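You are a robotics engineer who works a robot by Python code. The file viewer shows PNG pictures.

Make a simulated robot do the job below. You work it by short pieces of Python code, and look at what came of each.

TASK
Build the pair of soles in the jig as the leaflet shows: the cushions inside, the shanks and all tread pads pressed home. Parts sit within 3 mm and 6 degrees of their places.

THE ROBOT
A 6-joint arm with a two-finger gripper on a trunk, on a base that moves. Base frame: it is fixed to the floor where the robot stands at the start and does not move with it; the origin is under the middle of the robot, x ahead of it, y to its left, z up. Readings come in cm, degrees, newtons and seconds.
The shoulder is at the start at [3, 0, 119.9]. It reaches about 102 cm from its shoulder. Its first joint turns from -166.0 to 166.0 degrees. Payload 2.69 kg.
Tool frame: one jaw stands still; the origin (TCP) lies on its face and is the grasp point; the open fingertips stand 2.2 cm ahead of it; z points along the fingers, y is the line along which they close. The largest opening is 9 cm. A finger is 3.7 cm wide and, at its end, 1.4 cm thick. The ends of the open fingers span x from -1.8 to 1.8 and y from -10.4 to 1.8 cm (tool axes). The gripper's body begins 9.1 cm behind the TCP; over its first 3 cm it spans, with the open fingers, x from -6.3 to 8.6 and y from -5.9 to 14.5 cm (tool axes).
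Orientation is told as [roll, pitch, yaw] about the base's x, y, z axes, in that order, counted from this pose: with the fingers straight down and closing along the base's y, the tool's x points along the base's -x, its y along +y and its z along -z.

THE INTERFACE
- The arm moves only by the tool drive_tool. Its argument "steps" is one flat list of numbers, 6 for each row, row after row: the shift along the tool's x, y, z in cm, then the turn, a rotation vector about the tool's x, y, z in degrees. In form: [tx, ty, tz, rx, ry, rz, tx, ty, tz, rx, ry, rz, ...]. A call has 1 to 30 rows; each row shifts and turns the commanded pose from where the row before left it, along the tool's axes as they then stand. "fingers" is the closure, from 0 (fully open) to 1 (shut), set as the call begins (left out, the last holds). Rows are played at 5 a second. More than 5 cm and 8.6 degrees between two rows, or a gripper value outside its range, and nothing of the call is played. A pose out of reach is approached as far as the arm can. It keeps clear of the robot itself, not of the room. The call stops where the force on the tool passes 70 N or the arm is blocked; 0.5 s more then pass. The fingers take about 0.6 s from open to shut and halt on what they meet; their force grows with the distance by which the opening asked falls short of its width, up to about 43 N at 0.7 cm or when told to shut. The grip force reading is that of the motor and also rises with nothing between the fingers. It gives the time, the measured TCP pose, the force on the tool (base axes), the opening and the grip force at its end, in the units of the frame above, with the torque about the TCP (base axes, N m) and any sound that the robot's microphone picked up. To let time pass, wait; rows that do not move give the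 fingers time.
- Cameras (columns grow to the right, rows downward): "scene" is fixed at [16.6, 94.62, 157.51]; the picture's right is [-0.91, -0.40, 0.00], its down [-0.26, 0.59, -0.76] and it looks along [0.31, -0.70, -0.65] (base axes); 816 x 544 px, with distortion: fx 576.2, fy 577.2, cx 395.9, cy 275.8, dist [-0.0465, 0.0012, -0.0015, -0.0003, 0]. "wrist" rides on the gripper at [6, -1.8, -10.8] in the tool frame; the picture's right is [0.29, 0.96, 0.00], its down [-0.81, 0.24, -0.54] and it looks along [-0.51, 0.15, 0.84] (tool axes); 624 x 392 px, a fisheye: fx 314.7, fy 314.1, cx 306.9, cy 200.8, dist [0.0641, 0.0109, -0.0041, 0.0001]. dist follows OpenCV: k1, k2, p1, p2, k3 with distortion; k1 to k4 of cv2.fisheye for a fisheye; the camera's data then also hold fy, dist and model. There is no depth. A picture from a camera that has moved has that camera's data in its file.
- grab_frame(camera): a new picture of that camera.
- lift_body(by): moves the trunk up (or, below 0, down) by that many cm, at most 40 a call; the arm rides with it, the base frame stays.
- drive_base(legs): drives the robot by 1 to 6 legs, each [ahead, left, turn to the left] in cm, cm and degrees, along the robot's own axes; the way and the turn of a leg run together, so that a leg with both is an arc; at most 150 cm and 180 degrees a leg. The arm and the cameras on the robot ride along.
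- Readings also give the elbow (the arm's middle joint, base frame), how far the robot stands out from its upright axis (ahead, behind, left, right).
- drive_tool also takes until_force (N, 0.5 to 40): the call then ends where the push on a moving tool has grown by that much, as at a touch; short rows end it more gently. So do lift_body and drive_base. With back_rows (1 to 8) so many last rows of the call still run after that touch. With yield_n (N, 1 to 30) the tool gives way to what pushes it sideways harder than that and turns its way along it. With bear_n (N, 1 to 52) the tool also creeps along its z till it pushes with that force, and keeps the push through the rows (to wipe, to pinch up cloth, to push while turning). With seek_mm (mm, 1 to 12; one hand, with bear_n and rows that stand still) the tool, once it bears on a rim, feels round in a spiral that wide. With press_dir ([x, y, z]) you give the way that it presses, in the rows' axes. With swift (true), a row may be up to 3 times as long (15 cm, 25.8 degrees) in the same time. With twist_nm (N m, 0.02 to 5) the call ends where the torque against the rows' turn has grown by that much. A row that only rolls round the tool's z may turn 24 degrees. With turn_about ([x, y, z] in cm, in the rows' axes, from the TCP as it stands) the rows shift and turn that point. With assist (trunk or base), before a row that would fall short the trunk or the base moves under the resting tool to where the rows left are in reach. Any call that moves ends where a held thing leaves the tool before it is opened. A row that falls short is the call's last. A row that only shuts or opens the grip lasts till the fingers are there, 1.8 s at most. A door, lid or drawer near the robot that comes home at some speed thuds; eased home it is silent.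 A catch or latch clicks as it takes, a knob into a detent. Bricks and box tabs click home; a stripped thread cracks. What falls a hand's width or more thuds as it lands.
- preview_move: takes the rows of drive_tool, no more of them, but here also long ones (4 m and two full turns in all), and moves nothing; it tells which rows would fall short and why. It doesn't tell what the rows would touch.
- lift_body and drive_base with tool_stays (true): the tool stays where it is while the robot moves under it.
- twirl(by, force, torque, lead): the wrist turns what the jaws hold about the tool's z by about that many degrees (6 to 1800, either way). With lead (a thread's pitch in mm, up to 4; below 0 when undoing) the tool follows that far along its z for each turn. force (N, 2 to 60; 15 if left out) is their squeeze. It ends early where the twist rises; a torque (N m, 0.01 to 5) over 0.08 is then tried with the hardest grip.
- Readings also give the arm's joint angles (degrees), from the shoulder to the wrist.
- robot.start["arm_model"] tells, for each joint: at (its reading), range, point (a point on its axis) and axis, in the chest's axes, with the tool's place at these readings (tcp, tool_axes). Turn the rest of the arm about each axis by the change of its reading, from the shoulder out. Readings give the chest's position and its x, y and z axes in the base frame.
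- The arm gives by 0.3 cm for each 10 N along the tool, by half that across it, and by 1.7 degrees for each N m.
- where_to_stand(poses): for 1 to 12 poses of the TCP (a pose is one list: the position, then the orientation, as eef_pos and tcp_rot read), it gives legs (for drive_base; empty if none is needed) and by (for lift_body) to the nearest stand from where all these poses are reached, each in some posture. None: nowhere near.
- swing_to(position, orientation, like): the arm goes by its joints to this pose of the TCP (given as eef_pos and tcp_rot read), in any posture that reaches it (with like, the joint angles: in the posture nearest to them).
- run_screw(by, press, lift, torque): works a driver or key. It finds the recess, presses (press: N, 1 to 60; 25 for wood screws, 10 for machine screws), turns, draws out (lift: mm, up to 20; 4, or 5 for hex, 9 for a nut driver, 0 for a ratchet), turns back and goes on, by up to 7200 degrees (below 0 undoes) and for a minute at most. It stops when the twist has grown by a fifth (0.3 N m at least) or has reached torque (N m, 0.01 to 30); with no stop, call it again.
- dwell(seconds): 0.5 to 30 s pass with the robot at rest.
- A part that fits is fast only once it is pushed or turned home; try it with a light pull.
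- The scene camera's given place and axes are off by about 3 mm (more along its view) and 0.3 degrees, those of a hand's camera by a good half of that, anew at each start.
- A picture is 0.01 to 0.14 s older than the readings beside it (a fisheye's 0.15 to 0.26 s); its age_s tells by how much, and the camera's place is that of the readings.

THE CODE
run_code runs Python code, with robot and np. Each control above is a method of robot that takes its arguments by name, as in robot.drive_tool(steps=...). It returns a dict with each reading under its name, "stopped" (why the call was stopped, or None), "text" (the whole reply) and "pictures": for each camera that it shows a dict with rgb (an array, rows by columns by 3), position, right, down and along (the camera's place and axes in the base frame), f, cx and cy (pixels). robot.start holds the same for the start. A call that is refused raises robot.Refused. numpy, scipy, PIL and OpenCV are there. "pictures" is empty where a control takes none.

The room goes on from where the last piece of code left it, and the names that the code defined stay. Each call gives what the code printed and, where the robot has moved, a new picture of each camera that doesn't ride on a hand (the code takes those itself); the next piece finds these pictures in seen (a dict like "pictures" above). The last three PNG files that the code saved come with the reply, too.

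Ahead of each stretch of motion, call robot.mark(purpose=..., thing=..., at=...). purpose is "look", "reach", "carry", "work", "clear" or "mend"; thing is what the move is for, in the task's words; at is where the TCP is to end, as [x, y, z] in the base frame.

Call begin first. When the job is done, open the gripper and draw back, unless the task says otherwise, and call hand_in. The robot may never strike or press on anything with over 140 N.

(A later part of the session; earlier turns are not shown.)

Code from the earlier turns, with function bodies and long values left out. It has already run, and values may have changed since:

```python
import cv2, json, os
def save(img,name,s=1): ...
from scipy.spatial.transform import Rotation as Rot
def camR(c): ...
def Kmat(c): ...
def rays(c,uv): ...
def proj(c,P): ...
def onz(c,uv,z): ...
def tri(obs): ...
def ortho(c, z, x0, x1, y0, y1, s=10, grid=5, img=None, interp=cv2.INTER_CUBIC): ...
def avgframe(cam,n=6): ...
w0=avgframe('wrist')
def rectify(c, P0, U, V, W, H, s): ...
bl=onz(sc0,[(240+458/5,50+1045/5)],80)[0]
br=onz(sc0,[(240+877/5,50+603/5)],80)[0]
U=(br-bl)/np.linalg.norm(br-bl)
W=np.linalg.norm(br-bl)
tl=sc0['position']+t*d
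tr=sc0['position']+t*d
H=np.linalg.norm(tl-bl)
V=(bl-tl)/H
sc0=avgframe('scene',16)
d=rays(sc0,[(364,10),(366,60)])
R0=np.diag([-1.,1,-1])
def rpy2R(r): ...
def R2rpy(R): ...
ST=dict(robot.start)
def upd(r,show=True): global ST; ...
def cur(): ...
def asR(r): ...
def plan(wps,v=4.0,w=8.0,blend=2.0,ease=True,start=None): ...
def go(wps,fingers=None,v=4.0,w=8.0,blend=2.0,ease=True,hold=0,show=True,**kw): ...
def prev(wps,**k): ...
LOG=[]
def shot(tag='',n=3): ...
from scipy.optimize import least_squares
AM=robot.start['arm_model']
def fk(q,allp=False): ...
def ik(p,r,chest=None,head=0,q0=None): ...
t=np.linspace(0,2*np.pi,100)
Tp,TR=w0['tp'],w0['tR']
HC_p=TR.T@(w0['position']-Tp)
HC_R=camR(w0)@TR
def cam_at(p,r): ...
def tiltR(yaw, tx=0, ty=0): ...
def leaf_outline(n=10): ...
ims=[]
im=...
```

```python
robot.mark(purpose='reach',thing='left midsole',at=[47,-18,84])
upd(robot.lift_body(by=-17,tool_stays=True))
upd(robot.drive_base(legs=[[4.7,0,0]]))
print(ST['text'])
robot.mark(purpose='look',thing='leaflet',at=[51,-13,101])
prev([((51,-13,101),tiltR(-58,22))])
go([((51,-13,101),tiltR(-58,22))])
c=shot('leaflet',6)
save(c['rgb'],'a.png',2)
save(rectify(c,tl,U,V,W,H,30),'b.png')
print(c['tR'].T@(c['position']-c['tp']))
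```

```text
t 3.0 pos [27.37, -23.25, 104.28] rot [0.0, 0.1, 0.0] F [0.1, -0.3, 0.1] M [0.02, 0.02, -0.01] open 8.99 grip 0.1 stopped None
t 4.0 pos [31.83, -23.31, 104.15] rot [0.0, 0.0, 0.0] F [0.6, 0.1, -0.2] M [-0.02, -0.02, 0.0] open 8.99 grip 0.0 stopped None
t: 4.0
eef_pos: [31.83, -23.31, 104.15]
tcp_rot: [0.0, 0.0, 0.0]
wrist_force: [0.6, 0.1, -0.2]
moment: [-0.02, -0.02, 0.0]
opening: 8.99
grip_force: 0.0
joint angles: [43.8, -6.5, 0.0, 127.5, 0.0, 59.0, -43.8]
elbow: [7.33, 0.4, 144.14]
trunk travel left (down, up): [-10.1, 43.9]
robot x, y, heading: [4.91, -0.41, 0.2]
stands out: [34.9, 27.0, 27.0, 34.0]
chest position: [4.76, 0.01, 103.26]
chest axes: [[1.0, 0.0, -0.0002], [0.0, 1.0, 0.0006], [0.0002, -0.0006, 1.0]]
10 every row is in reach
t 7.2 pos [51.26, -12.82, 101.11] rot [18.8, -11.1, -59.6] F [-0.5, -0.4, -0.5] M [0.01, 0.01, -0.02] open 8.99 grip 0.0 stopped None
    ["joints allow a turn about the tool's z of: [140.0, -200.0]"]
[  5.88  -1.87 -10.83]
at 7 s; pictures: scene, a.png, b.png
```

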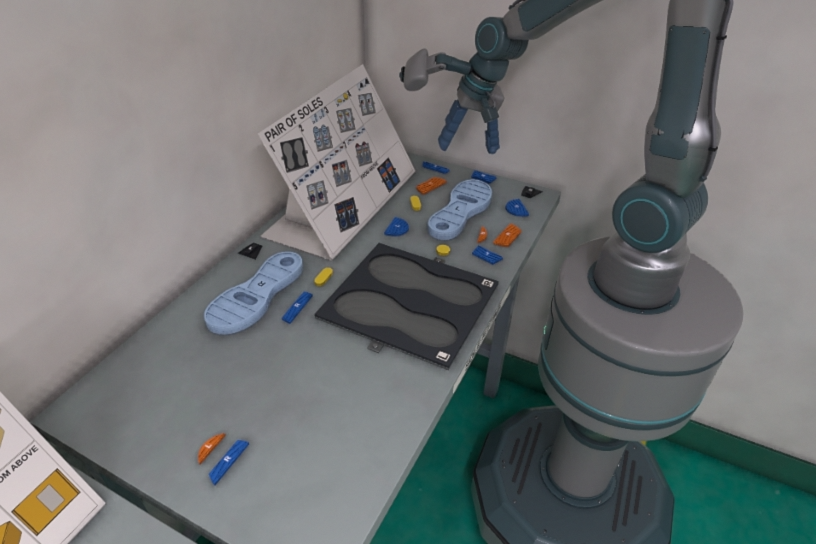

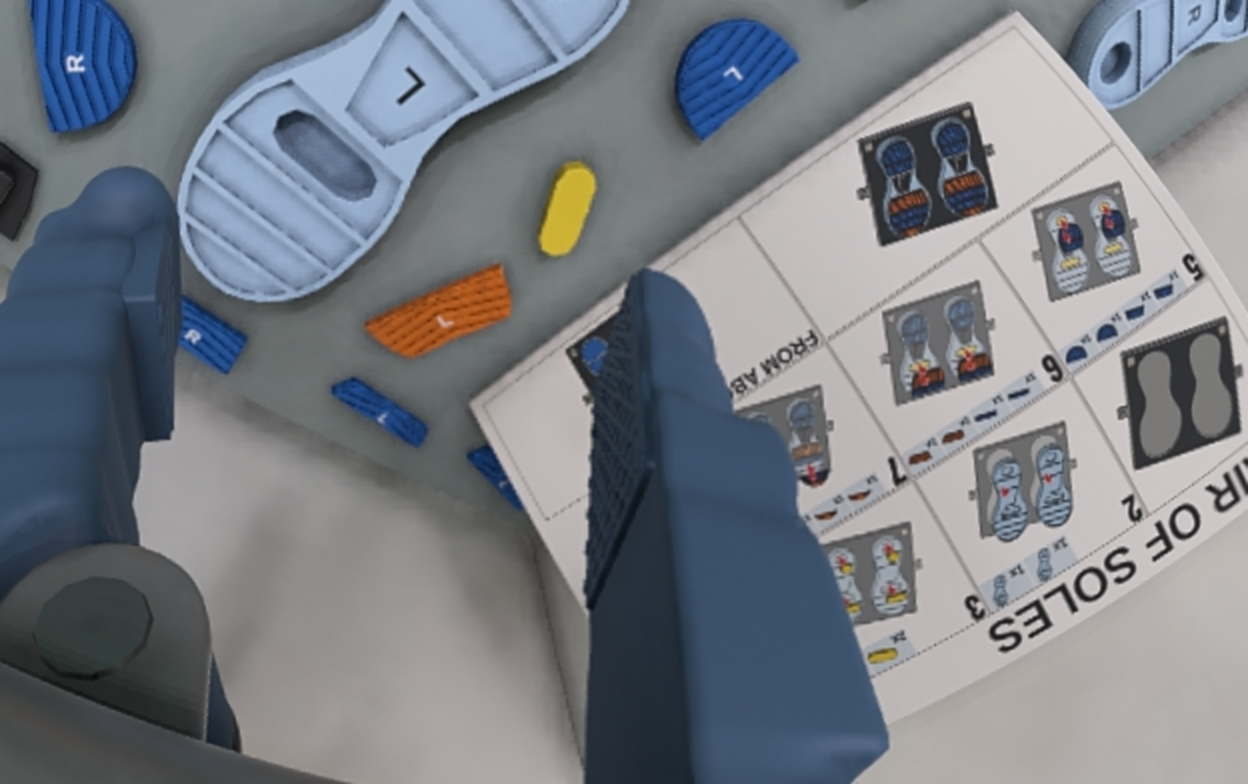

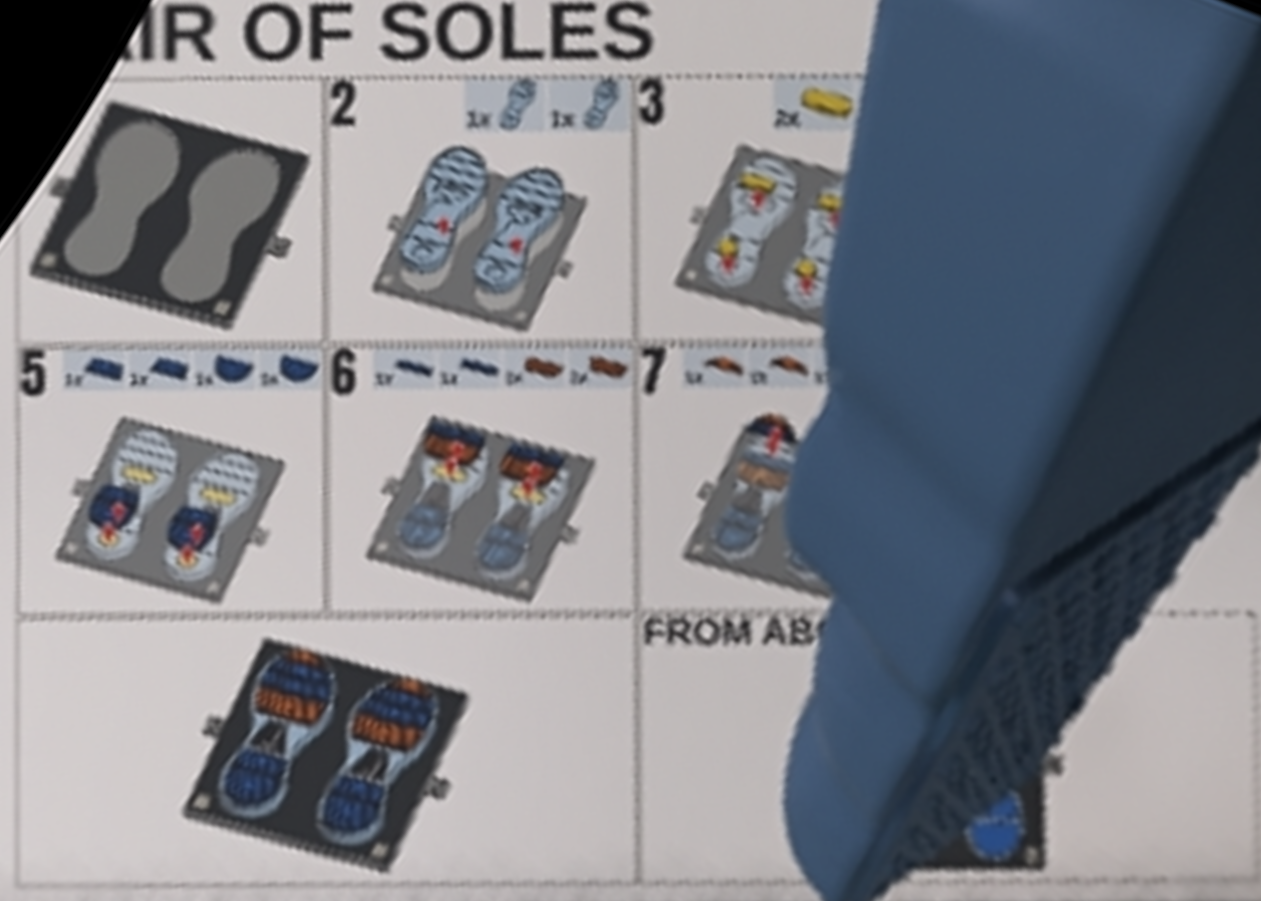

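```python
for i in range(3):
    r=robot.grab_frame(camera='wrist');print(r.keys(),r['text']);print({k:v for k,v in r['pictures']['wrist'].items() if k in('position','right','down','along','age_s')})
print(R2rpy(tiltR(-58,22)),ST['text'])
s=avgframe('scene',6)
im=cv2.resize(s['rgb'],None,fx=7,fy=7,interpolation=cv2.INTER_CUBIC)
p,R=cur()
for q in [(0,0,0),(0,0,2.2),(0,-9,2.2),(0,-9,0),(0,14.5,-9.1),(0,0,-9.1),(6,-1.8,-10.8)]:
    uv=(proj(s,p+R@np.array(q))[0]+.5)*7;cv2.circle(im,(int(uv[0]),int(uv[1])),3,(255,255,0),-1)
save(im[0:170*7,385*7:545*7],'a.png')
```

```text
dict_keys(['stopped', 'text', 'taken', 'pictures']) taken
{'position': array([ 42.86,  -8.9 , 109.45]), 'right': array([0.61, 0.75, 0.25]), 'down': array([ 0.39, -0.56,  0.73]), 'along': array([ 0.69, -0.35, -0.63]), 'age_s': 0.23}
dict_keys(['stopped', 'text', 'taken', 'pictures']) taken
{'position': array([ 42.86,  -8.9 , 109.45]), 'right': array([0.61, 0.75, 0.25]), 'down': array([ 0.39, -0.56,  0.73]), 'along': array([ 0.69, -0.35, -0.63]), 'age_s': 0.23}
dict_keys(['stopped', 'text', 'taken', 'pictures']) taken
{'position': array([ 42.86,  -8.9 , 109.45]), 'right': array([0.61, 0.75, 0.25]), 'down': array([ 0.39, -0.56,  0.73]), 'along': array([ 0.69, -0.35, -0.63]), 'age_s': 0.23}
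[ 18.91 -11.45 -59.91] t: 7.2
eef_pos: [51.26, -12.82, 101.11]
tcp_rot: [18.8, -11.1, -59.6]
wrist_force: [-0.5, -0.4, -0.5]
moment: [0.01, 0.01, -0.02]
opening: 8.99
grip_force: 0.0
joint angles: [20.6, 1.7, 0.0, 127.1, 15.0, 31.5, 25.7]
elbow: [12.66, -2.0, 143.66]
joints allow a turn about the tool's z of: [140.0, -200.0]
trunk travel left (down, up): [-10.1, 43.9]
robot x, y, heading: [4.9, -0.41, 0.2]
stands out: [57.0, 27.0, 27.0, 27.0]
chest position: [4.97, 0.05, 103.15]
chest axes: [[1.0, 0.0, -0.0019], [0.0, 1.0, 0.0005], [0.0019, -0.0005, 1.0]]
at 7 s; pictures: a.png
```

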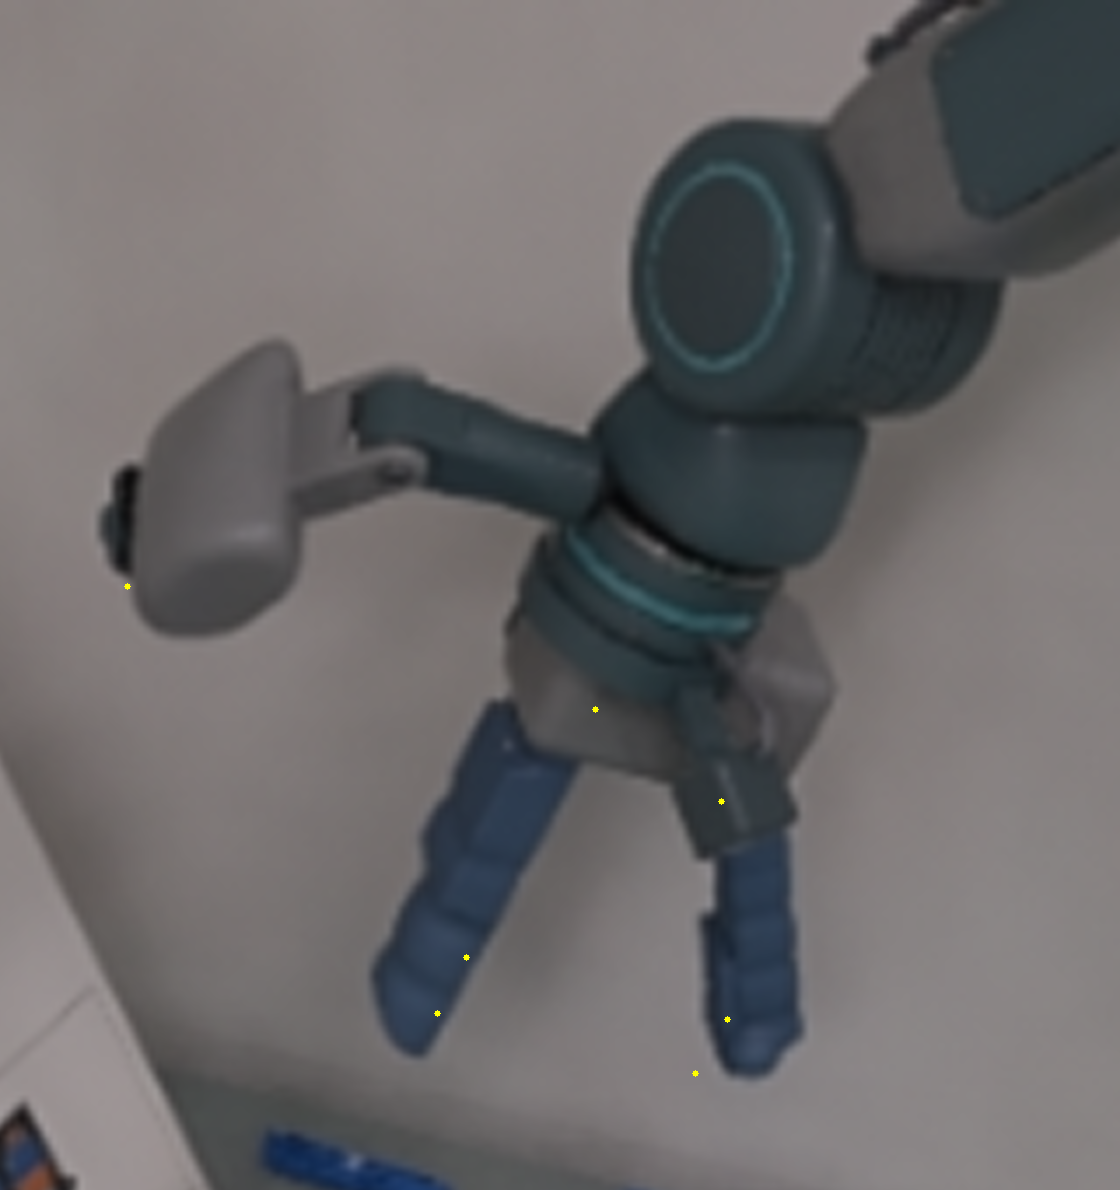

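```python
np.set_printoptions(precision=3,suppress=True,linewidth=160)
c=LOG[-1]
print(camR(c)@c['tR'], HC_R)
def toolcam(img=None,p=(6,-1.8,-10.8)):
    t={k:w0[k] for k in ['f','fy','cx','cy','dist','model']};t['right'],t['down'],t['along']=HC_R;t['position']=np.array(p,float);t['rgb']=img;return t
def zoom(img,x0,y0,x1,y1,s,gamma=1,ticks=10):
    im=cv2.resize(img[y0:y1,x0:x1],None,fx=s,fy=s,interpolation=cv2.INTER_CUBIC)
    if gamma!=1: im=(255*(im/255.)**gamma).astype(np.uint8)
    im=np.ascontiguousarray(im)
    if ticks:
        for x in range(-(-x0//ticks)*ticks,x1,ticks):
            k=int((x-x0+.5)*s);cv2.line(im,(k,0),(k,6),(255,255,0),1);cv2.putText(im,str(x),(k-10,18),0,.35,(255,255,0),1)
        for y in range(-(-y0//ticks)*ticks,y1,ticks):
            k=int((y-y0+.5)*s);cv2.line(im,(0,k),(6,k),(255,255,0),1);cv2.putText(im,str(y),(8,k+4),0,.35,(255,255,0),1)
    return im
def zdraw(im,uv,x0,y0,s,col=(255,0,0),closed=False,pts=False):
    q=((np.array(uv)-[x0,y0]+.5)*s-.5)
    if pts:
        for a in q: cv2.circle(im,(int(round(a[0])),int(round(a[1]))),2,col,-1)
    else: cv2.polylines(im,[np.round(q*16).astype(np.int32)],closed,col,1,cv2.LINE_AA,4)
tc=toolcam(c['rgb'])
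im=zoom(c['rgb'],270,115,400,320,5,.6)
zdraw(im,proj(tc,[(1.8,0,2.2),(-1.8,0,2.2),(-1.8,0,-2.2),(1.8,0,-2.2)]),270,115,5,closed=True)
zdraw(im,proj(tc,[(0,0,0),(0,0,2.2),(1.8,1.4,2.2)]),270,115,5,pts=True)
im2=zoom(w0['rgb'],0,70,130,275,5,.6)
save(np.hstack([im2,im]),'a.png')
```

```text
[[ 0.288  0.958 -0.001]
 [-0.808  0.242 -0.538]
 [-0.515  0.156  0.843]] [[ 0.289  0.957 -0.001]
 [-0.808  0.243 -0.536]
 [-0.513  0.156  0.844]]
at 7 s; pictures: a.png
```

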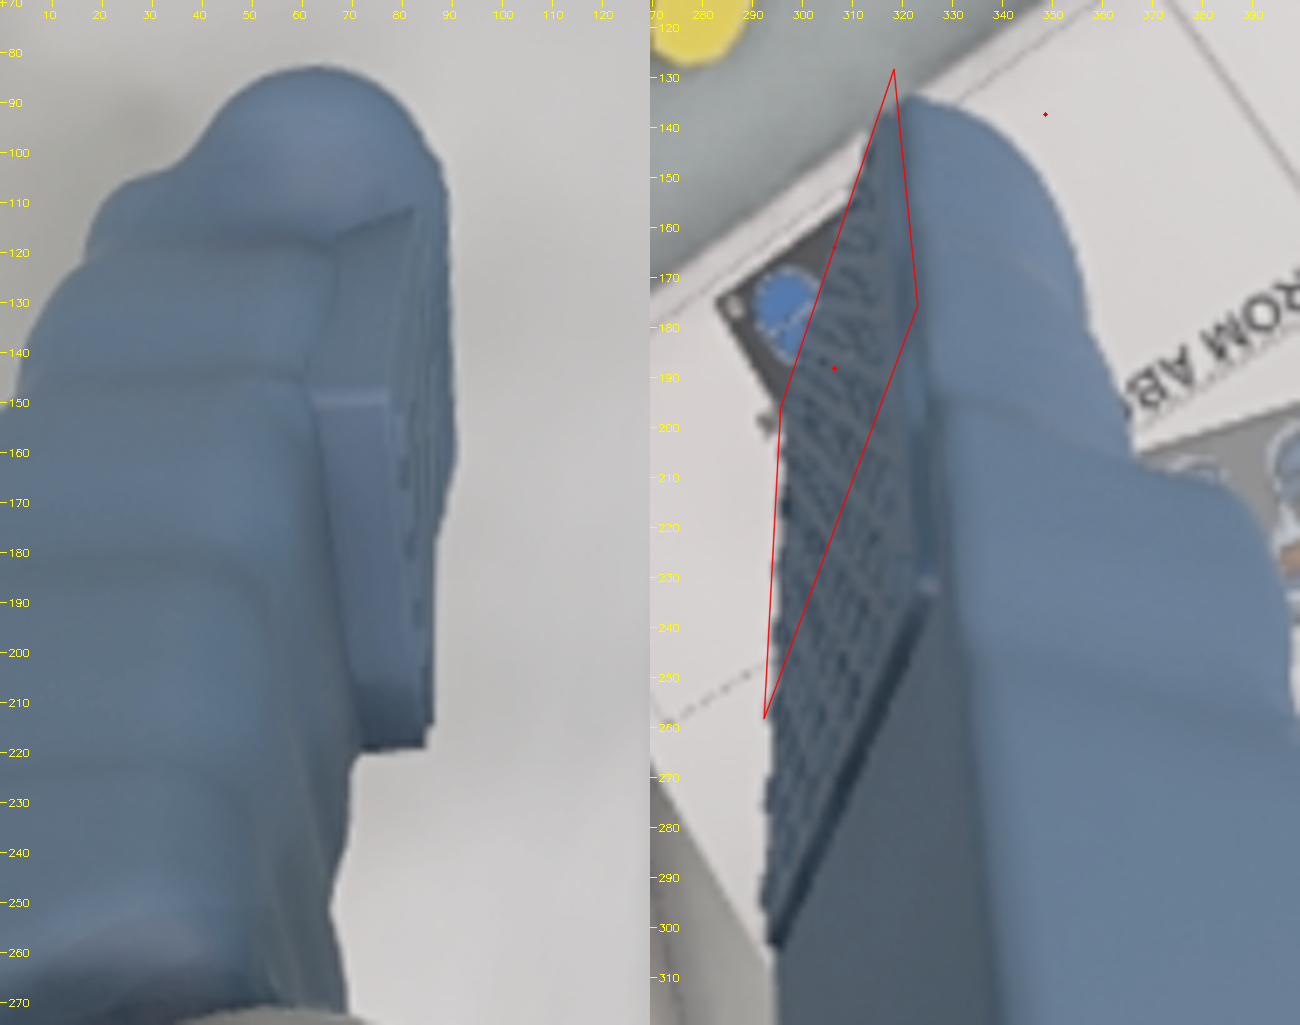

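```python
def gray(im): return cv2.cvtColor(im,cv2.COLOR_RGB2GRAY).astype(np.float32)
def bp(g,a=1.0,b=6): return cv2.GaussianBlur(g,(0,0),a)-cv2.GaussianBlur(g,(0,0),b)
def sweep(c1,c2,box,zs,s=15):
    out=[]
    for z in zs:
        a=bp(gray(ortho(c1,z,*box,s=s,grid=0)));b=bp(gray(ortho(c2,z,*box,s=s,grid=0)))
        m=8
        r=cv2.matchTemplate(a,b[m:-m,m:-m],cv2.TM_CCOEFF_NORMED);k=np.unravel_index(r.argmax(),r.shape)
        out.append((round(z,2),round(float(r[m,m]),2),round(float(r.max()),2),(k[0]-m,k[1]-m)))
    return out
for o in sweep(w0,c,(44,56,-32,-19),np.arange(81.5,84,.25)): print(o)
save(np.vstack([ortho(k,82.7,41,58,-36,0,30) for k in (w0,c)]),'a.png')
save(np.vstack([ortho(sc0,82.7,41,58,-36,0,30),ortho(sc0,82.7,69,86,8,44,30)]),'b.png')
```

```text
(np.float64(81.5), 0.09, 0.37, (np.int64(-8), np.int64(-8)))
(np.float64(81.75), -0.01, 0.59, (np.int64(-8), np.int64(-8)))
(np.float64(82.0), -0.06, 0.61, (np.int64(-6), np.int64(-5)))
(np.float64(82.25), 0.18, 0.61, (np.int64(-4), np.int64(-3)))
(np.float64(82.5), 0.54, 0.6, (np.int64(-2), np.int64(-1)))
(np.float64(82.75), 0.52, 0.61, (np.int64(1), np.int64(2)))
(np.float64(83.0), 0.17, 0.62, (np.int64(3), np.int64(4)))
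(np.float64(83.25), -0.07, 0.62, (np.int64(5), np.int64(6)))
(np.float64(83.5), -0.06, 0.6, (np.int64(8), np.int64(8)))
(np.float64(83.75), 0.02, 0.34, (np.int64(8), np.int64(8)))
at 7 s; pictures: a.png, b.png
```

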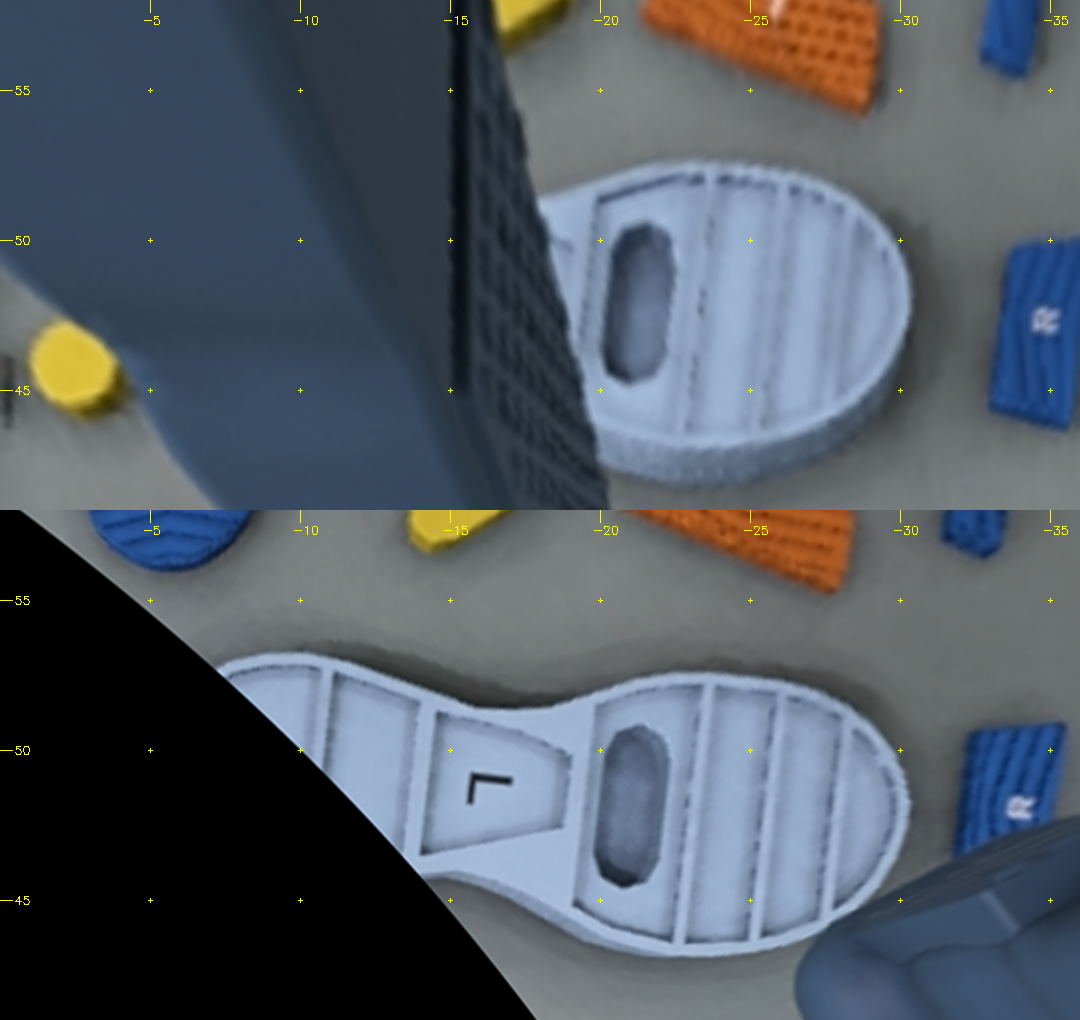

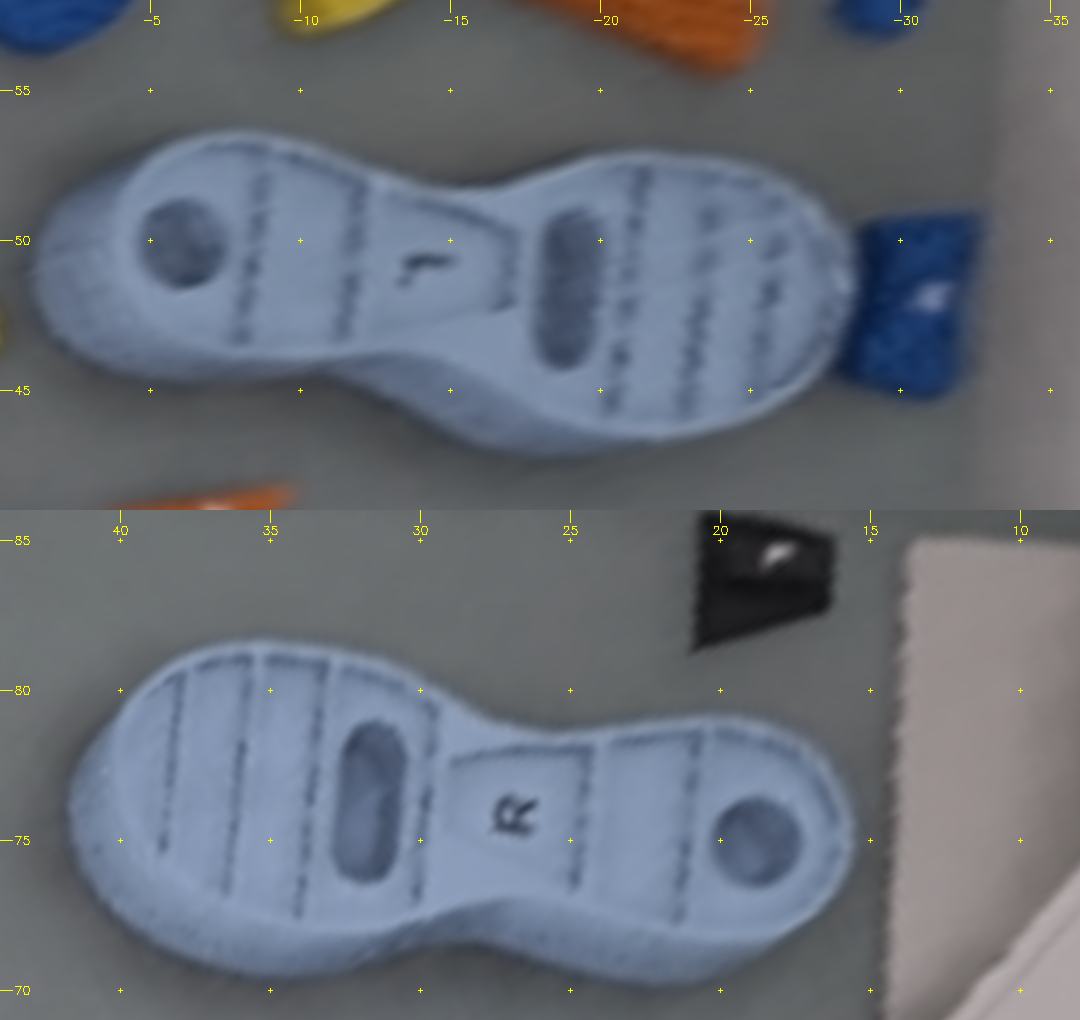

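```python
upd(robot.dwell(seconds=0.5))
p,R=cur();c=shot('x',1);print(R.T@(c['position']-p));LOG.pop()
robot.mark(purpose='reach',thing='left midsole',at=[52.2,-15.5,83.3])
go([((52.3,-14.5,90),-99)],fingers=0.15)
c=shot('hoverL',6);print(c['tR'].T@(c['position']-c['tp']))
save(c['rgb'],'a.png',2)
save(ortho(c,82.6,41,58,-36,0,35),'b.png')
```

```text
t 7.7 pos [51.22, -12.81, 101.11] rot [18.9, -11.2, -60.1] F [-0.5, 0.0, 0.1] M [0.0, 0.02, 0.0] open 8.99 grip 0.1 stopped None
    ['mean force: [0.12, 0.22, -0.01]']
[  5.986  -1.914 -10.884]
t 9.6 pos [52.23, -14.59, 89.9] rot [-0.2, 0.0, -98.9] F [0.4, -0.4, 0.1] M [0.0, 0.0, 0.0] open 7.69 grip 0.0 stopped None
    ["joints allow a turn about the tool's z of: [90.0, -250.0]"]
[  5.975  -1.895 -11.043]
at 10 s; pictures: scene, a.png, b.png
```

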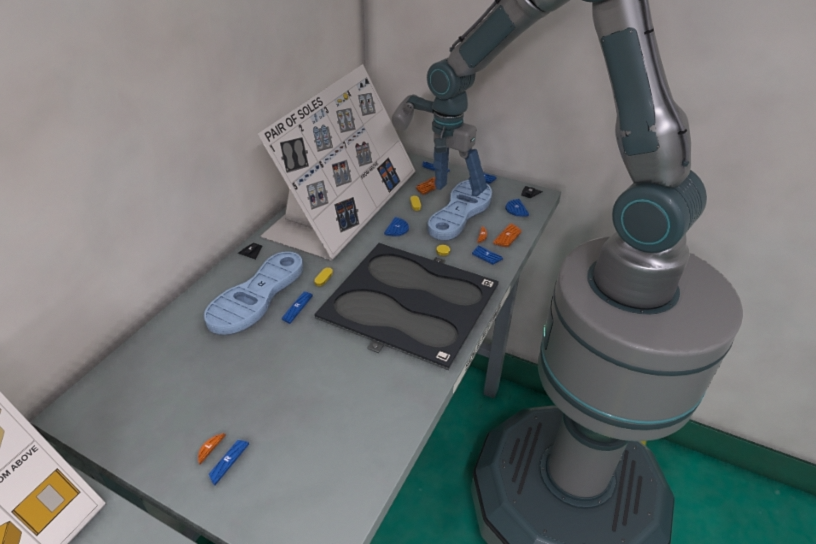

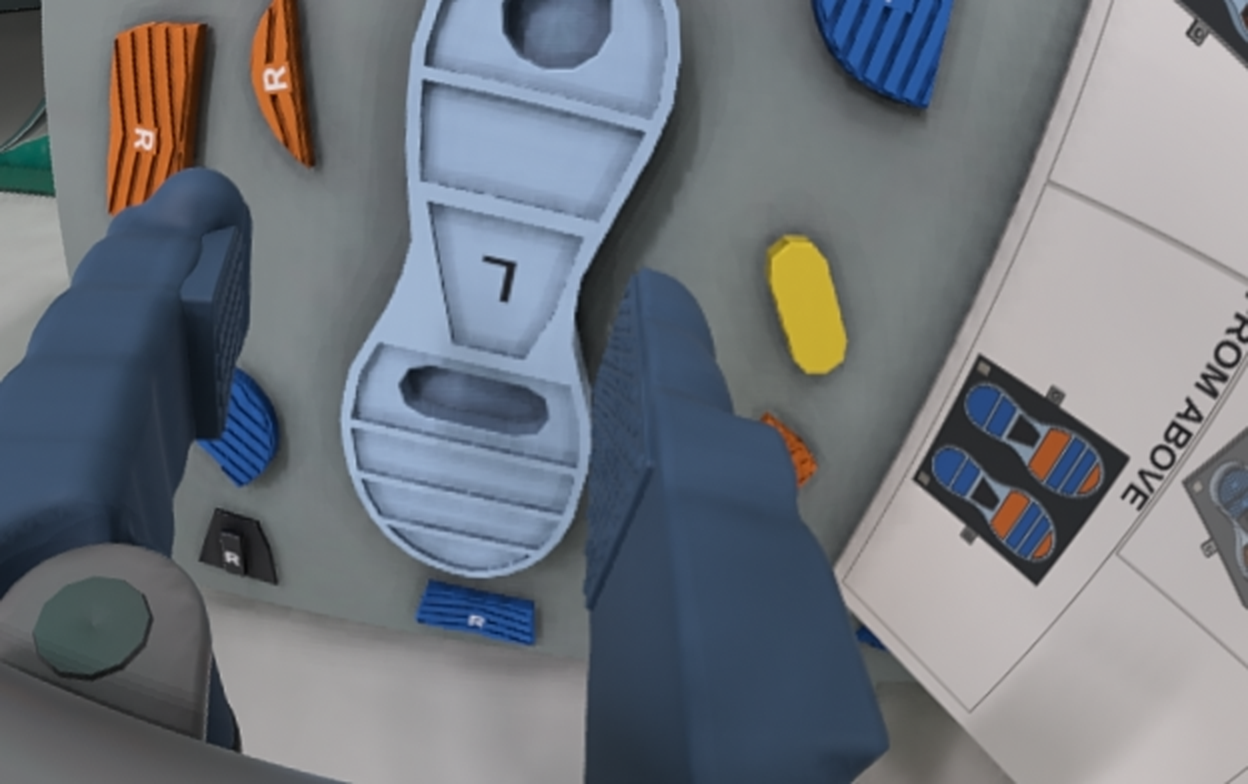

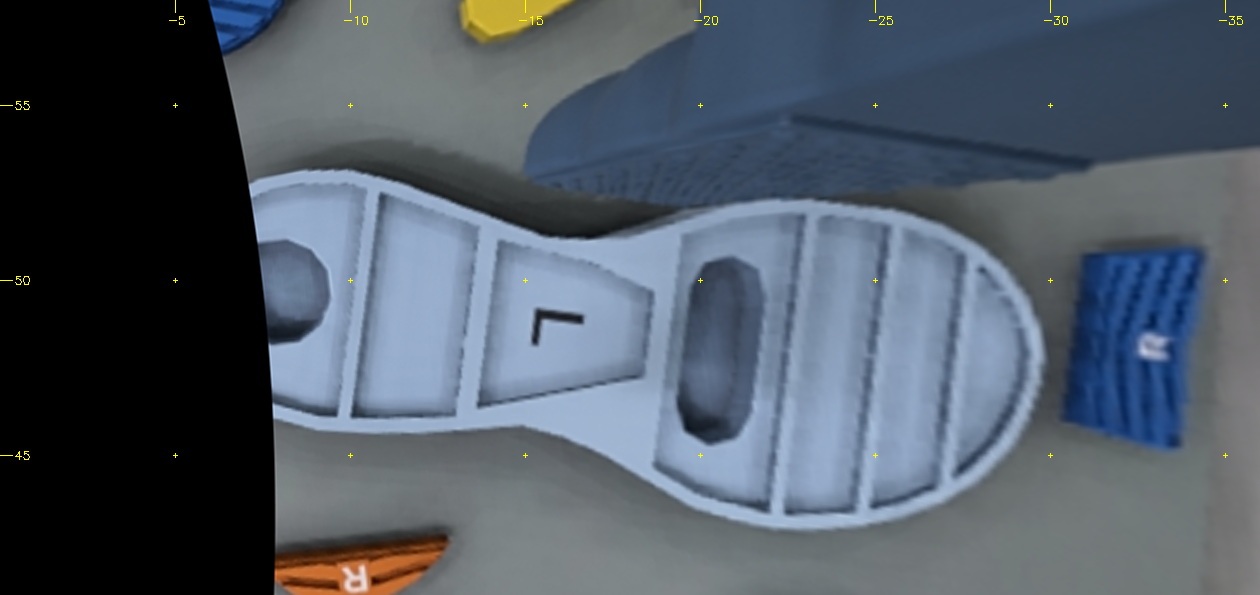

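```python
print(c['position'],camR(c)); upd(robot.dwell(seconds=0.5)); c2=robot.grab_frame(camera='wrist')['pictures']['wrist'];print(c2['position'],camR(c2))
def fingermask(c):
    m=np.ones((392,624),np.uint8)
    cv2.fillPoly(m,[np.array([(312,128),(345,130),(365,160),(372,200),(402,210),(420,270),(452,375),(440,392),(285,392),(288,195)])],0)
    o=c.get('open',9)
    x=int(np.interp(o,[0,7.7,9],[330,132,96]))
    cv2.fillPoly(m,[np.array([(0,120),(x-60,76),(x,76),(x+4,230),(max(x,125),330),(200,392),(0,392)])],0)
    return m
def planeimg(c,pl,s):
    P0,U_,V_,W_,H_=pl
    a=(np.arange(int(W_*s))+.5)/s;b=(np.arange(int(H_*s))+.5)/s
    B,A=np.meshgrid(b,a,indexing='ij');P=P0+A[...,None]*U_+B[...,None]*V_
    uv=proj(c,P.reshape(-1,3)).reshape(A.shape+(2,)).astype(np.float32)
    im=cv2.remap(gray(c['rgb']),uv[...,0],uv[...,1],cv2.INTER_CUBIC)
    m0=c['mask'] if 'mask' in c else (fingermask(c) if c['model']=='fisheye' else np.ones(c['rgb'].shape[:2],np.uint8))
    m=cv2.remap(m0,uv[...,0],uv[...,1],cv2.INTER_NEAREST)
    return im,m
def zplane(z,x0,x1,y0,y1): return (np.array([x1,y1,z],float),np.array([0,-1.,0]),np.array([-1.,0,0]),y1-y0,x1-x0)
def match(ca,cb,pl,s=15,half=14,srch=14,thr=.8,sig=1.2,nmax=80):
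    A,ma=planeimg(ca,pl,s);B,mb=planeimg(cb,pl,s)
    A=bp(A,sig,8);B=bp(B,sig,8)
    m=cv2.erode(ma&mb,np.ones((2*half+9,)*2,np.uint8),borderValue=0);e=half+srch+1
    m[:e]=0;m[-e:]=0;m[:,:e]=0;m[:,-e:]=0
    pts=cv2.goodFeaturesToTrack(A,nmax,.03,half,mask=m,blockSize=half)
    out=[]
    if pts is None: return out
    for x,y in pts.reshape(-1,2).astype(int):
        r=cv2.matchTemplate(B[y-half-srch:y+half+srch+1,x-half-srch:x+half+srch+1],A[y-half:y+half+1,x-half:x+half+1],cv2.TM_CCOEFF_NORMED)
        i,j=np.unravel_index(r.argmax(),r.shape)
        if r[i,j]<thr or min(i,j)==0 or max(i,j)==2*srch: continue
        g=np.array([r[i,j+1]-r[i,j-1],r[i+1,j]-r[i-1,j]])/2
        hxy=(r[i+1,j+1]-r[i+1,j-1]-r[i-1,j+1]+r[i-1,j-1])/4
        Hh=np.array([[r[i,j+1]+r[i,j-1]-2*r[i,j],hxy],[hxy,r[i+1,j]+r[i-1,j]-2*r[i,j]]])
        if np.linalg.eigvalsh(Hh).max()>-.008: continue
        d=-np.linalg.solve(Hh,g)
        Pa=pl[0]+(x+.5)/s*pl[1]+(y+.5)/s*pl[2];Pb=Pa+(j-srch+d[0])/s*pl[1]+(i-srch+d[1])/s*pl[2]
        out.append((proj(ca,Pa)[0],proj(cb,Pb)[0]))
    return out
PLS={'leaf':(tl,U,V,W,H),'Lsole':zplane(82.6,41,55,-32,-4),'parts':zplane(80.8,30,66,-40,2)}
MT=[]
for i,j in [(0,1),(0,2),(1,2)]:
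    for k in ['leaf','Lsole']:
        m=match(LOG[i],LOG[j],PLS[k]);print(i,j,k,len(m));MT+=[(i,j,k,a,b) for a,b in m]
r=np.array([tri([(LOG[i],a),(LOG[j],b)])[1][0] for i,j,k,a,b in MT]);print(r)
for i,j,k,a,b in MT:
    if k=='Lsole':print(i,j,tri([(LOG[i],a),(LOG[j],b)]))
```

```text
[ 51.32  -8.4  100.95] [[ 0.991  0.137 -0.002]
 [ 0.116 -0.836  0.536]
 [ 0.072 -0.531 -0.844]]
t 10.1 pos [52.25, -14.58, 89.92] rot [-0.1, -0.1, -98.8] F [0.3, 0.4, -0.3] M [0.02, -0.04, 0.0] open 7.69 grip 0.0 stopped None
    ['mean force: [-0.19, 0.01, -0.03]']
[ 51.26  -8.51 100.88] [[ 0.99   0.139 -0.   ]
 [ 0.118 -0.835  0.537]
 [ 0.075 -0.532 -0.843]]
0 1 leaf 1
0 1 Lsole 7
0 2 leaf 12
0 2 Lsole 5
1 2 leaf 0
1 2 Lsole 12
[0.07 0.04 0.01 0.01 0.02 0.01 0.05 0.03 0.26 0.28 0.29 0.27 0.25 0.25 0.27 0.25 0.26 0.26 0.28 0.25 0.23 0.28 0.22 0.28 0.27 0.2  0.24 0.15 0.18 0.21 0.22
 0.23 0.2  0.21 0.22 0.27 0.28]
0 1 (array([ 52.135, -23.613,  82.658]), [0.04, 0.04])
0 1 (array([ 51.759, -26.287,  82.734]), [0.01, 0.01])
0 1 (array([ 50.416, -22.015,  82.331]), [0.01, 0.01])
0 1 (array([ 50.823, -28.217,  82.665]), [0.02, 0.02])
0 1 (array([ 50.487, -20.869,  82.322]), [0.01, 0.01])
0 1 (array([ 52.066, -24.674,  82.653]), [0.05, 0.05])
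0 1 (array([ 46.431, -21.849,  82.3  ]), [0.03, 0.03])
0 2 (array([ 50.275, -21.854,  82.23 ]), [0.23, 0.23])
0 2 (array([ 50.596, -28.055,  82.593]), [0.28, 0.28])
0 2 (array([ 50.338, -20.71 ,  82.245]), [0.22, 0.22])
0 2 (array([ 49.683, -28.989,  82.581]), [0.28, 0.28])
0 2 (array([ 46.306, -21.673,  82.211]), [0.27, 0.27])
1 2 (array([ 48.779, -15.865,  82.502]), [0.2, 0.2])
1 2 (array([ 43.658, -22.248,  82.741]), [0.24, 0.24])
1 2 (array([ 52.351, -10.923,  82.927]), [0.15, 0.15])
1 2 (array([ 50.763, -14.674,  82.816]), [0.18, 0.18])
1 2 (array([ 48.846, -16.877,  82.45 ]), [0.21, 0.21])
1 2 (array([ 44.879, -19.207,  82.623]), [0.22, 0.22])
1 2 (array([ 45.686, -20.762,  82.399]), [0.23, 0.23])
1 2 (array([ 47.831, -15.772,  82.585]), [0.2, 0.2])
1 2 (array([ 49.564, -18.656,  82.711]), [0.21, 0.21])
1 2 (array([ 47.513, -18.303,  82.742]), [0.22, 0.22])
1 2 (array([ 50.414, -28.169,  82.686]), [0.27, 0.27])
1 2 (array([ 48.848, -29.413,  82.851]), [0.28, 0.28])
at 10 s; pictures: scene
```

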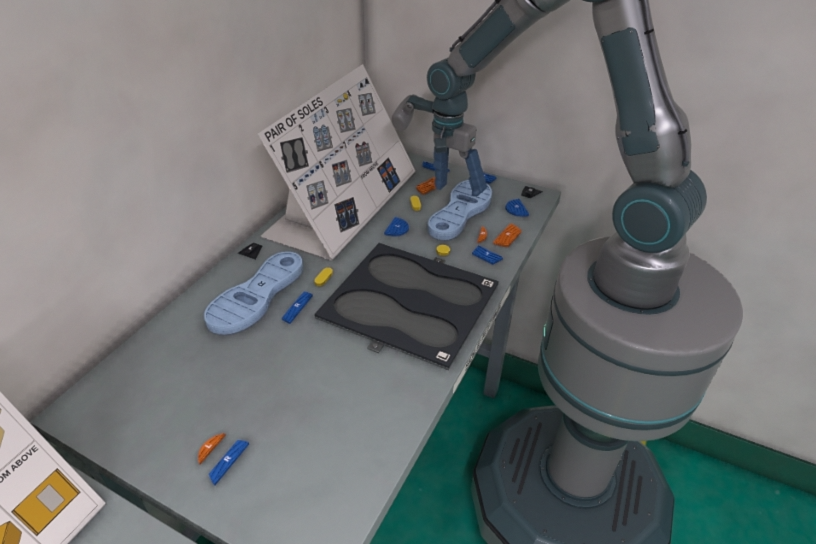

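```python
HC_p=np.array([6.0,-1.85,-10.92]); HC_R=Rot.from_matrix([camR(k)@k['tR'] for k in LOG]).mean().as_matrix()
def meanpose(c):
    # TCP pose from both the TCP reading and the camera's reading
    Rc=camR(c).T@HC_R; R=Rot.from_matrix([Rc,c['tR']]).mean().as_matrix()
    pc=c['position']-Rc@HC_p
    return (pc+c['tp'])/2,R
HE=np.zeros(6)   # mount correction: shift (tool axes, cm), turn (deg)
def mkcam(c,p,R,he=None):
    he=HE if he is None else he
    d={k:c[k] for k in c if k not in('position','right','down','along')}
    M=HC_R@Rot.from_rotvec(np.radians(he[3:])).as_matrix().T@R.T
    d['right'],d['down'],d['along']=M;d['position']=p+R@(HC_p+he[:3]);d['p']=p;d['R']=R;return d
def fixcam(c,dv=np.zeros(6),he=None):
    p,R=meanpose(c);return mkcam(c,p+dv[:3],Rot.from_rotvec(np.radians(dv[3:])).as_matrix()@R,he)
def BA(MT,sv=(.06,.1),sh=(.15,.17),verbose=True):
    ids=sorted({m[0] for m in MT}|{m[1] for m in MT})
    groups={}
    for i,j,k,a,b in MT: groups.setdefault((i,j),[]).append(np.r_[a,b])
    def res(x):
        cams={i:fixcam(LOG[i],x[6+6*n:12+6*n],x[:6]) for n,i in enumerate(ids)}
        out=[x[:3]/sh[0],x[3:6]/sh[1],(x[6:].reshape(-1,6)/np.repeat(sv,3)).ravel()]
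        for (i,j),g in groups.items():
            g=np.array(g);a=rays(cams[i],g[:,:2]);b=rays(cams[j],g[:,2:]);t=cams[j]['position']-cams[i]['position']
            n=np.cross(a,b);nn=np.linalg.norm(n,axis=1);gap=n@t/nn
            la=np.einsum('ij,ij->i',np.cross(t,b),n)/nn**2;lb=np.einsum('ij,ij->i',np.cross(t,a),n)/nn**2
            e=gap/np.hypot(la,lb)*315/.35
            out.append(np.sign(e)*np.sqrt(2*(np.sqrt(1+e*e)-1)))
        return np.concatenate(out)
    s=least_squares(res,np.zeros(6+6*len(ids)))
    if verbose:
        print('he',s.x[:6],'sd',np.sqrt(np.diag(np.linalg.inv(s.jac.T@s.jac)))[:6],'cost',s.cost,'n',len(MT))
        for n,i in enumerate(ids): print(i,LOG[i]['tag'],s.x[6+6*n:12+6*n])
    return s.x[:6],{i:s.x[6+6*n:12+6*n] for n,i in enumerate(ids)}
he,dv=BA(MT)
C=[fixcam(LOG[i],dv[i],he) for i in range(3)]
for i,j,k,a,b in MT:
    if k=='Lsole':print(i,j,tri([(C[i],a),(C[j],b)]))
```

```text
he [ 0.31   0.198 -0.124 -0.173  0.084 -0.056] sd [0.119 0.089 0.14  0.147 0.105 0.144] cost 13.640576525528754 n 37
0 start [-0.021  0.011 -0.032  0.031  0.066 -0.023]
1 leaflet [-0.044  0.006 -0.046  0.051  0.015 -0.081]
2 hoverL [ 0.065 -0.017  0.078 -0.08  -0.002  0.123]
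0 1 (array([ 52.206, -23.312,  82.272]), [0.02, 0.02])
0 1 (array([ 51.819, -26.019,  82.352]), [0.01, 0.01])
0 1 (array([ 50.462, -21.691,  81.948]), [0.02, 0.02])
0 1 (array([ 50.866, -27.972,  82.286]), [0.01, 0.01])
0 1 (array([ 50.536, -20.529,  81.937]), [0.02, 0.02])
0 1 (array([ 52.135, -24.386,  82.268]), [0.03, 0.03])
0 1 (array([ 46.412, -21.521,  81.935]), [0.03, 0.03])
0 2 (array([ 50.53 , -21.683,  81.868]), [0.02, 0.02])
0 2 (array([ 50.867, -27.961,  82.258]), [0.02, 0.02])
0 2 (array([ 50.592, -20.525,  81.876]), [0.02, 0.02])
0 2 (array([ 49.942, -28.909,  82.247]), [0.01, 0.01])
0 2 (array([ 46.483, -21.512,  81.847]), [0.03, 0.03])
1 2 (array([ 48.99 , -15.779,  81.649]), [0.0, 0.0])
1 2 (array([ 43.707, -22.31 ,  82.095]), [0.02, 0.02])
1 2 (array([ 52.787, -10.659,  81.701]), [0.01, 0.01])
1 2 (array([ 51.069, -14.558,  81.894]), [0.01, 0.01])
1 2 (array([ 49.062, -16.819,  81.632]), [0.0, 0.0])
1 2 (array([ 44.951, -19.199,  81.915]), [0.0, 0.0])
1 2 (array([ 45.795, -20.792,  81.709]), [0.01, 0.01])
1 2 (array([ 48.   , -15.68 ,  81.746]), [0.0, 0.0])
1 2 (array([ 49.809, -18.637,  81.975]), [0.01, 0.01])
1 2 (array([ 47.678, -18.277,  82.001]), [0.0, 0.0])
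1 2 (array([ 50.689, -28.297,  82.169]), [0.02, 0.02])
1 2 (array([ 49.083, -29.58 ,  82.331]), [0.03, 0.03])
at 10 s; pictures: none, as the robot has not moved
```

```python
c3=shot('hoverL2',6)
def flow(a,b):
    A=gray(a).astype(np.uint8);B=gray(b).astype(np.uint8)
    p=cv2.goodFeaturesToTrack(A,60,.03,15,mask=fingermask(c3));q,st,_=cv2.calcOpticalFlowPyrLK(A,B,p,None)
    return np.c_[p[:,0],(q-p)[:,0]]
f=flow(LOG[2]['rgb'],c3['rgb']);print(np.median(f[:,2:],0),f[:12])
a=robot.grab_frame(camera='wrist')['pictures']['wrist'];b=robot.grab_frame(camera='wrist')['pictures']['wrist']
print(np.abs(a['rgb'].astype(int)-b['rgb']).mean(),a['age_s'],b['age_s'])
```

```text
[2.314 1.706] [[591.    217.      4.65    0.369]
 [566.    245.      4.616   0.778]
 [618.    157.      5.696  -0.364]
 [601.    187.      4.678  -0.087]
 [242.    129.      0.624   2.728]
 [251.    149.      0.787   2.688]
 [522.    197.      3.707   0.708]
 [518.    292.      4.319   1.428]
 [176.    214.      1.37    3.402]
 [212.     40.     -0.798   2.613]
 [136.     48.     -0.54    3.563]
 [214.    101.     -0.033   2.885]]
6.004540598290598 0.22 0.22
at 10 s; pictures: none, as the robot has not moved
```

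```python
MT=[]
for i,j in [(0,3)]:
    for k in ['leaf','Lsole','parts']:
        m=match(LOG[i],LOG[j],PLS[k]);print(i,j,k,len(m));MT+=[(i,j,k,a,b) for a,b in m]
for i,j,k,a,b in MT[::2]:print(k,tri([(LOG[i],a),(LOG[j],b)]))
he,dv=BA(MT)
C={i:fixcam(LOG[i],dv[i],he) for i in dv}
for i,j,k,a,b in MT:
    if k!='leaf':print(k,tri([(C[i],a),(C[j],b)]))
save(ortho(C[3],82.6,41,58,-36,0,35,grid=2),'b.png')
```

```text
0 3 leaf 14
0 3 Lsole 5
0 3 parts 4
leaf (array([ 69.803, -16.981,  87.452]), [0.14, 0.14])
leaf (array([ 68.116, -23.09 ,  85.066]), [0.15, 0.15])
leaf (array([ 67.973, -18.122,  84.498]), [0.13, 0.13])
leaf (array([ 67.834, -21.312,  84.471]), [0.14, 0.14])
leaf (array([ 68.936, -20.458,  86.198]), [0.13, 0.13])
leaf (array([ 68.657, -19.009,  85.721]), [0.14, 0.14])
leaf (array([ 69.4  , -19.835,  86.945]), [0.12, 0.12])
Lsole (array([ 50.319, -21.97 ,  82.355]), [0.07, 0.07])
Lsole (array([ 50.387, -20.816,  82.34 ]), [0.08, 0.08])
Lsole (array([ 46.363, -21.798,  82.312]), [0.11, 0.11])
parts (array([ 59.864, -18.56 ,  81.366]), [0.1, 0.1])
parts (array([35.918, -9.131, 80.815]), [0.09, 0.09])
he [ 0.12   0.112  0.     0.037  0.13  -0.043] sd [0.129 0.093 0.15  0.139 0.106 0.159] cost 5.642685373743927 n 23
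0 start [-0.017  0.001 -0.036 -0.01   0.042  0.033]
3 hoverL2 [ 0.017 -0.001  0.036 -0.005  0.014 -0.025]
Lsole (array([ 50.444, -21.922,  82.002]), [0.02, 0.02])
Lsole (array([ 50.854, -28.16 ,  82.359]), [0.01, 0.01])
Lsole (array([ 50.514, -20.759,  81.977]), [0.0, 0.0])
Lsole (array([ 49.941, -29.107,  82.354]), [0.01, 0.01])
Lsole (array([ 46.432, -21.75 ,  81.978]), [0.04, 0.04])
parts (array([ 48.282, -35.216,  81.102]), [0.01, 0.01])
parts (array([ 60.15 , -18.47 ,  80.927]), [0.01, 0.01])
parts (array([ 61.149, -18.212,  81.009]), [0.01, 0.01])
parts (array([35.845, -8.947, 80.48 ]), [0.07, 0.07])
at 10 s; pictures: b.png
```

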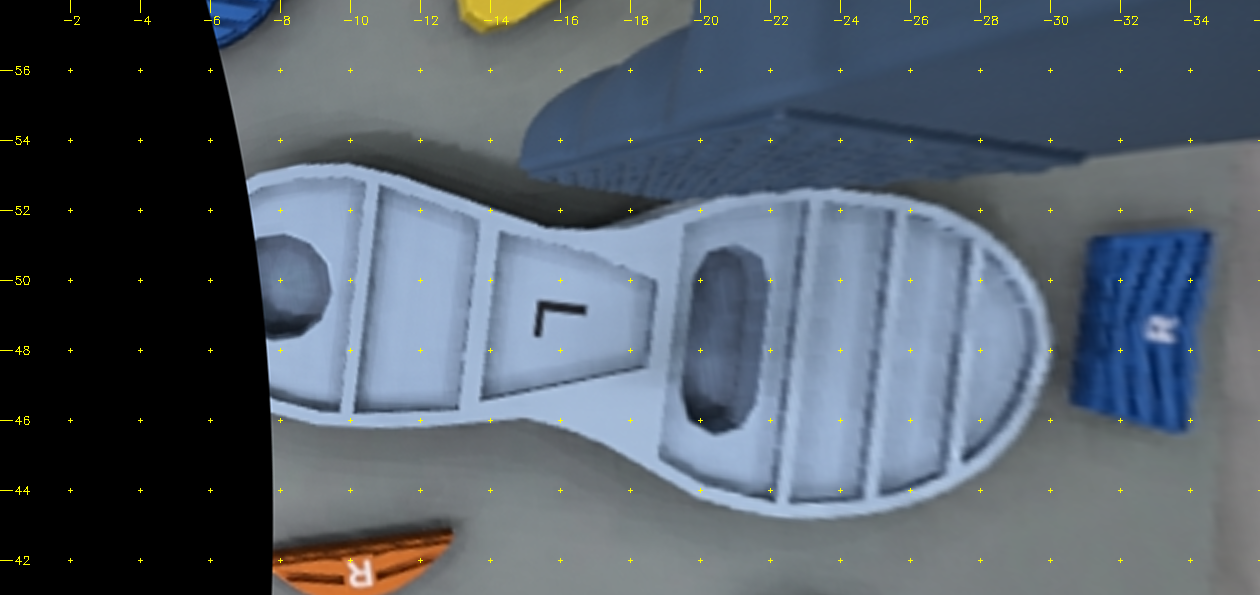

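```python
HE=he.copy()
def TC(img=None):
    return mkcam({**{k:w0[k] for k in ['f','fy','cx','cy','dist','model']},'rgb':img},np.zeros(3),np.eye(3))
def onx(uv,x):
    t=TC();d=rays(t,uv);return t['position']+d*((x-t['position'][0])/d[:,0])[:,None]
for nm,a,b in [('fix tip',(316,137),(296,196)),('fix root',(323,233),(292,302)),('mov root',(78,149),(86,214)),('mov tip',(82,111),(91,163))]:
    for w_ in [1.3,1.5,1.7,1.85]: print(nm,w_,onx([a],w_)[0],onx([b],-w_)[0])
for x in [1.8,2.2,2.6]: print('pivot',onx([(46,313)],x))
for x in [1.2,1.5,1.8]: print('mov end',onx([(63,83),(85,96),(45,90)],x), 'fix end',onx([(322,134),(340,142),(354,165)],x))
s=avgframe('scene',12)
im=zoom(s['rgb'],410,110,510,210,8,.7)
p,R=C[3]['p'],C[3]['R']
zdraw(im,proj(s,p+np.array([(0,0,0),(0,0,2.2),(0,-7.7,0),(0,-7.7,2.2)])@R.T),410,110,8,pts=True)
save(np.hstack([im,zoom(c3['rgb'],60,70,160,230,5,.6)]),'a.png')
```

```text
fix tip 1.3 [1.3   0.175 2.729] [-1.3   -0.006  1.504]
fix tip 1.5 [1.5   0.095 2.162] [-1.5    0.041  1.839]
fix tip 1.7 [1.7   0.016 1.596] [-1.7    0.088  2.174]
fix tip 1.85 [ 1.85  -0.044  1.171] [-1.85   0.123  2.425]
fix root 1.3 [ 1.3    0.173 -4.359] [-1.3    0.037 -4.684]
fix root 1.5 [ 1.5    0.094 -4.632] [-1.5    0.085 -4.516]
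fix root 1.7 [ 1.7    0.015 -4.904] [-1.7    0.133 -4.348]
fix root 1.85 [ 1.85  -0.045 -5.108] [-1.85   0.168 -4.222]
mov root 1.3 [ 1.3   -7.424 -3.319] [-1.3   -7.479 -3.171]
mov root 1.5 [ 1.5   -7.188 -3.634] [-1.5   -7.634 -2.962]
mov root 1.7 [ 1.7   -6.952 -3.95 ] [-1.7   -7.789 -2.753]
mov root 1.85 [ 1.85  -6.775 -4.186] [-1.85  -7.905 -2.596]
mov tip 1.3 [ 1.3   -9.142 -0.65 ] [-1.3   -9.221 -0.05 ]
mov tip 1.5 [ 1.5   -8.835 -1.076] [-1.5   -9.422  0.243]
mov tip 1.7 [ 1.7   -8.528 -1.502] [-1.7   -9.624  0.536]
mov tip 1.85 [ 1.85  -8.297 -1.822] [-1.85  -9.775  0.755]
pivot [[ 1.8   -4.462 -8.738]]
pivot [[ 2.2  -4.21 -8.94]]
pivot [[ 2.6   -3.958 -9.142]]
mov end [[  1.2   -12.303   2.16 ]
 [  1.2   -10.251   1.124]
 [  1.2   -12.318   0.866]] fix end [[1.2   0.542 3.681]
 [1.2   1.439 3.286]
 [1.2   1.836 0.968]]
mov end [[  1.5   -11.658   1.362]
 [  1.5    -9.732   0.39 ]
 [  1.5   -11.673   0.148]] fix end [[1.5   0.403 2.791]
 [1.5   1.246 2.419]
 [1.5   1.618 0.243]]
mov end [[  1.8   -11.014   0.565]
 [  1.8    -9.213  -0.345]
 [  1.8   -11.027  -0.571]] fix end [[ 1.8    0.264  1.901]
 [ 1.8    1.052  1.553]
 [ 1.8    1.4   -0.482]]
at 10 s; pictures: a.png
```

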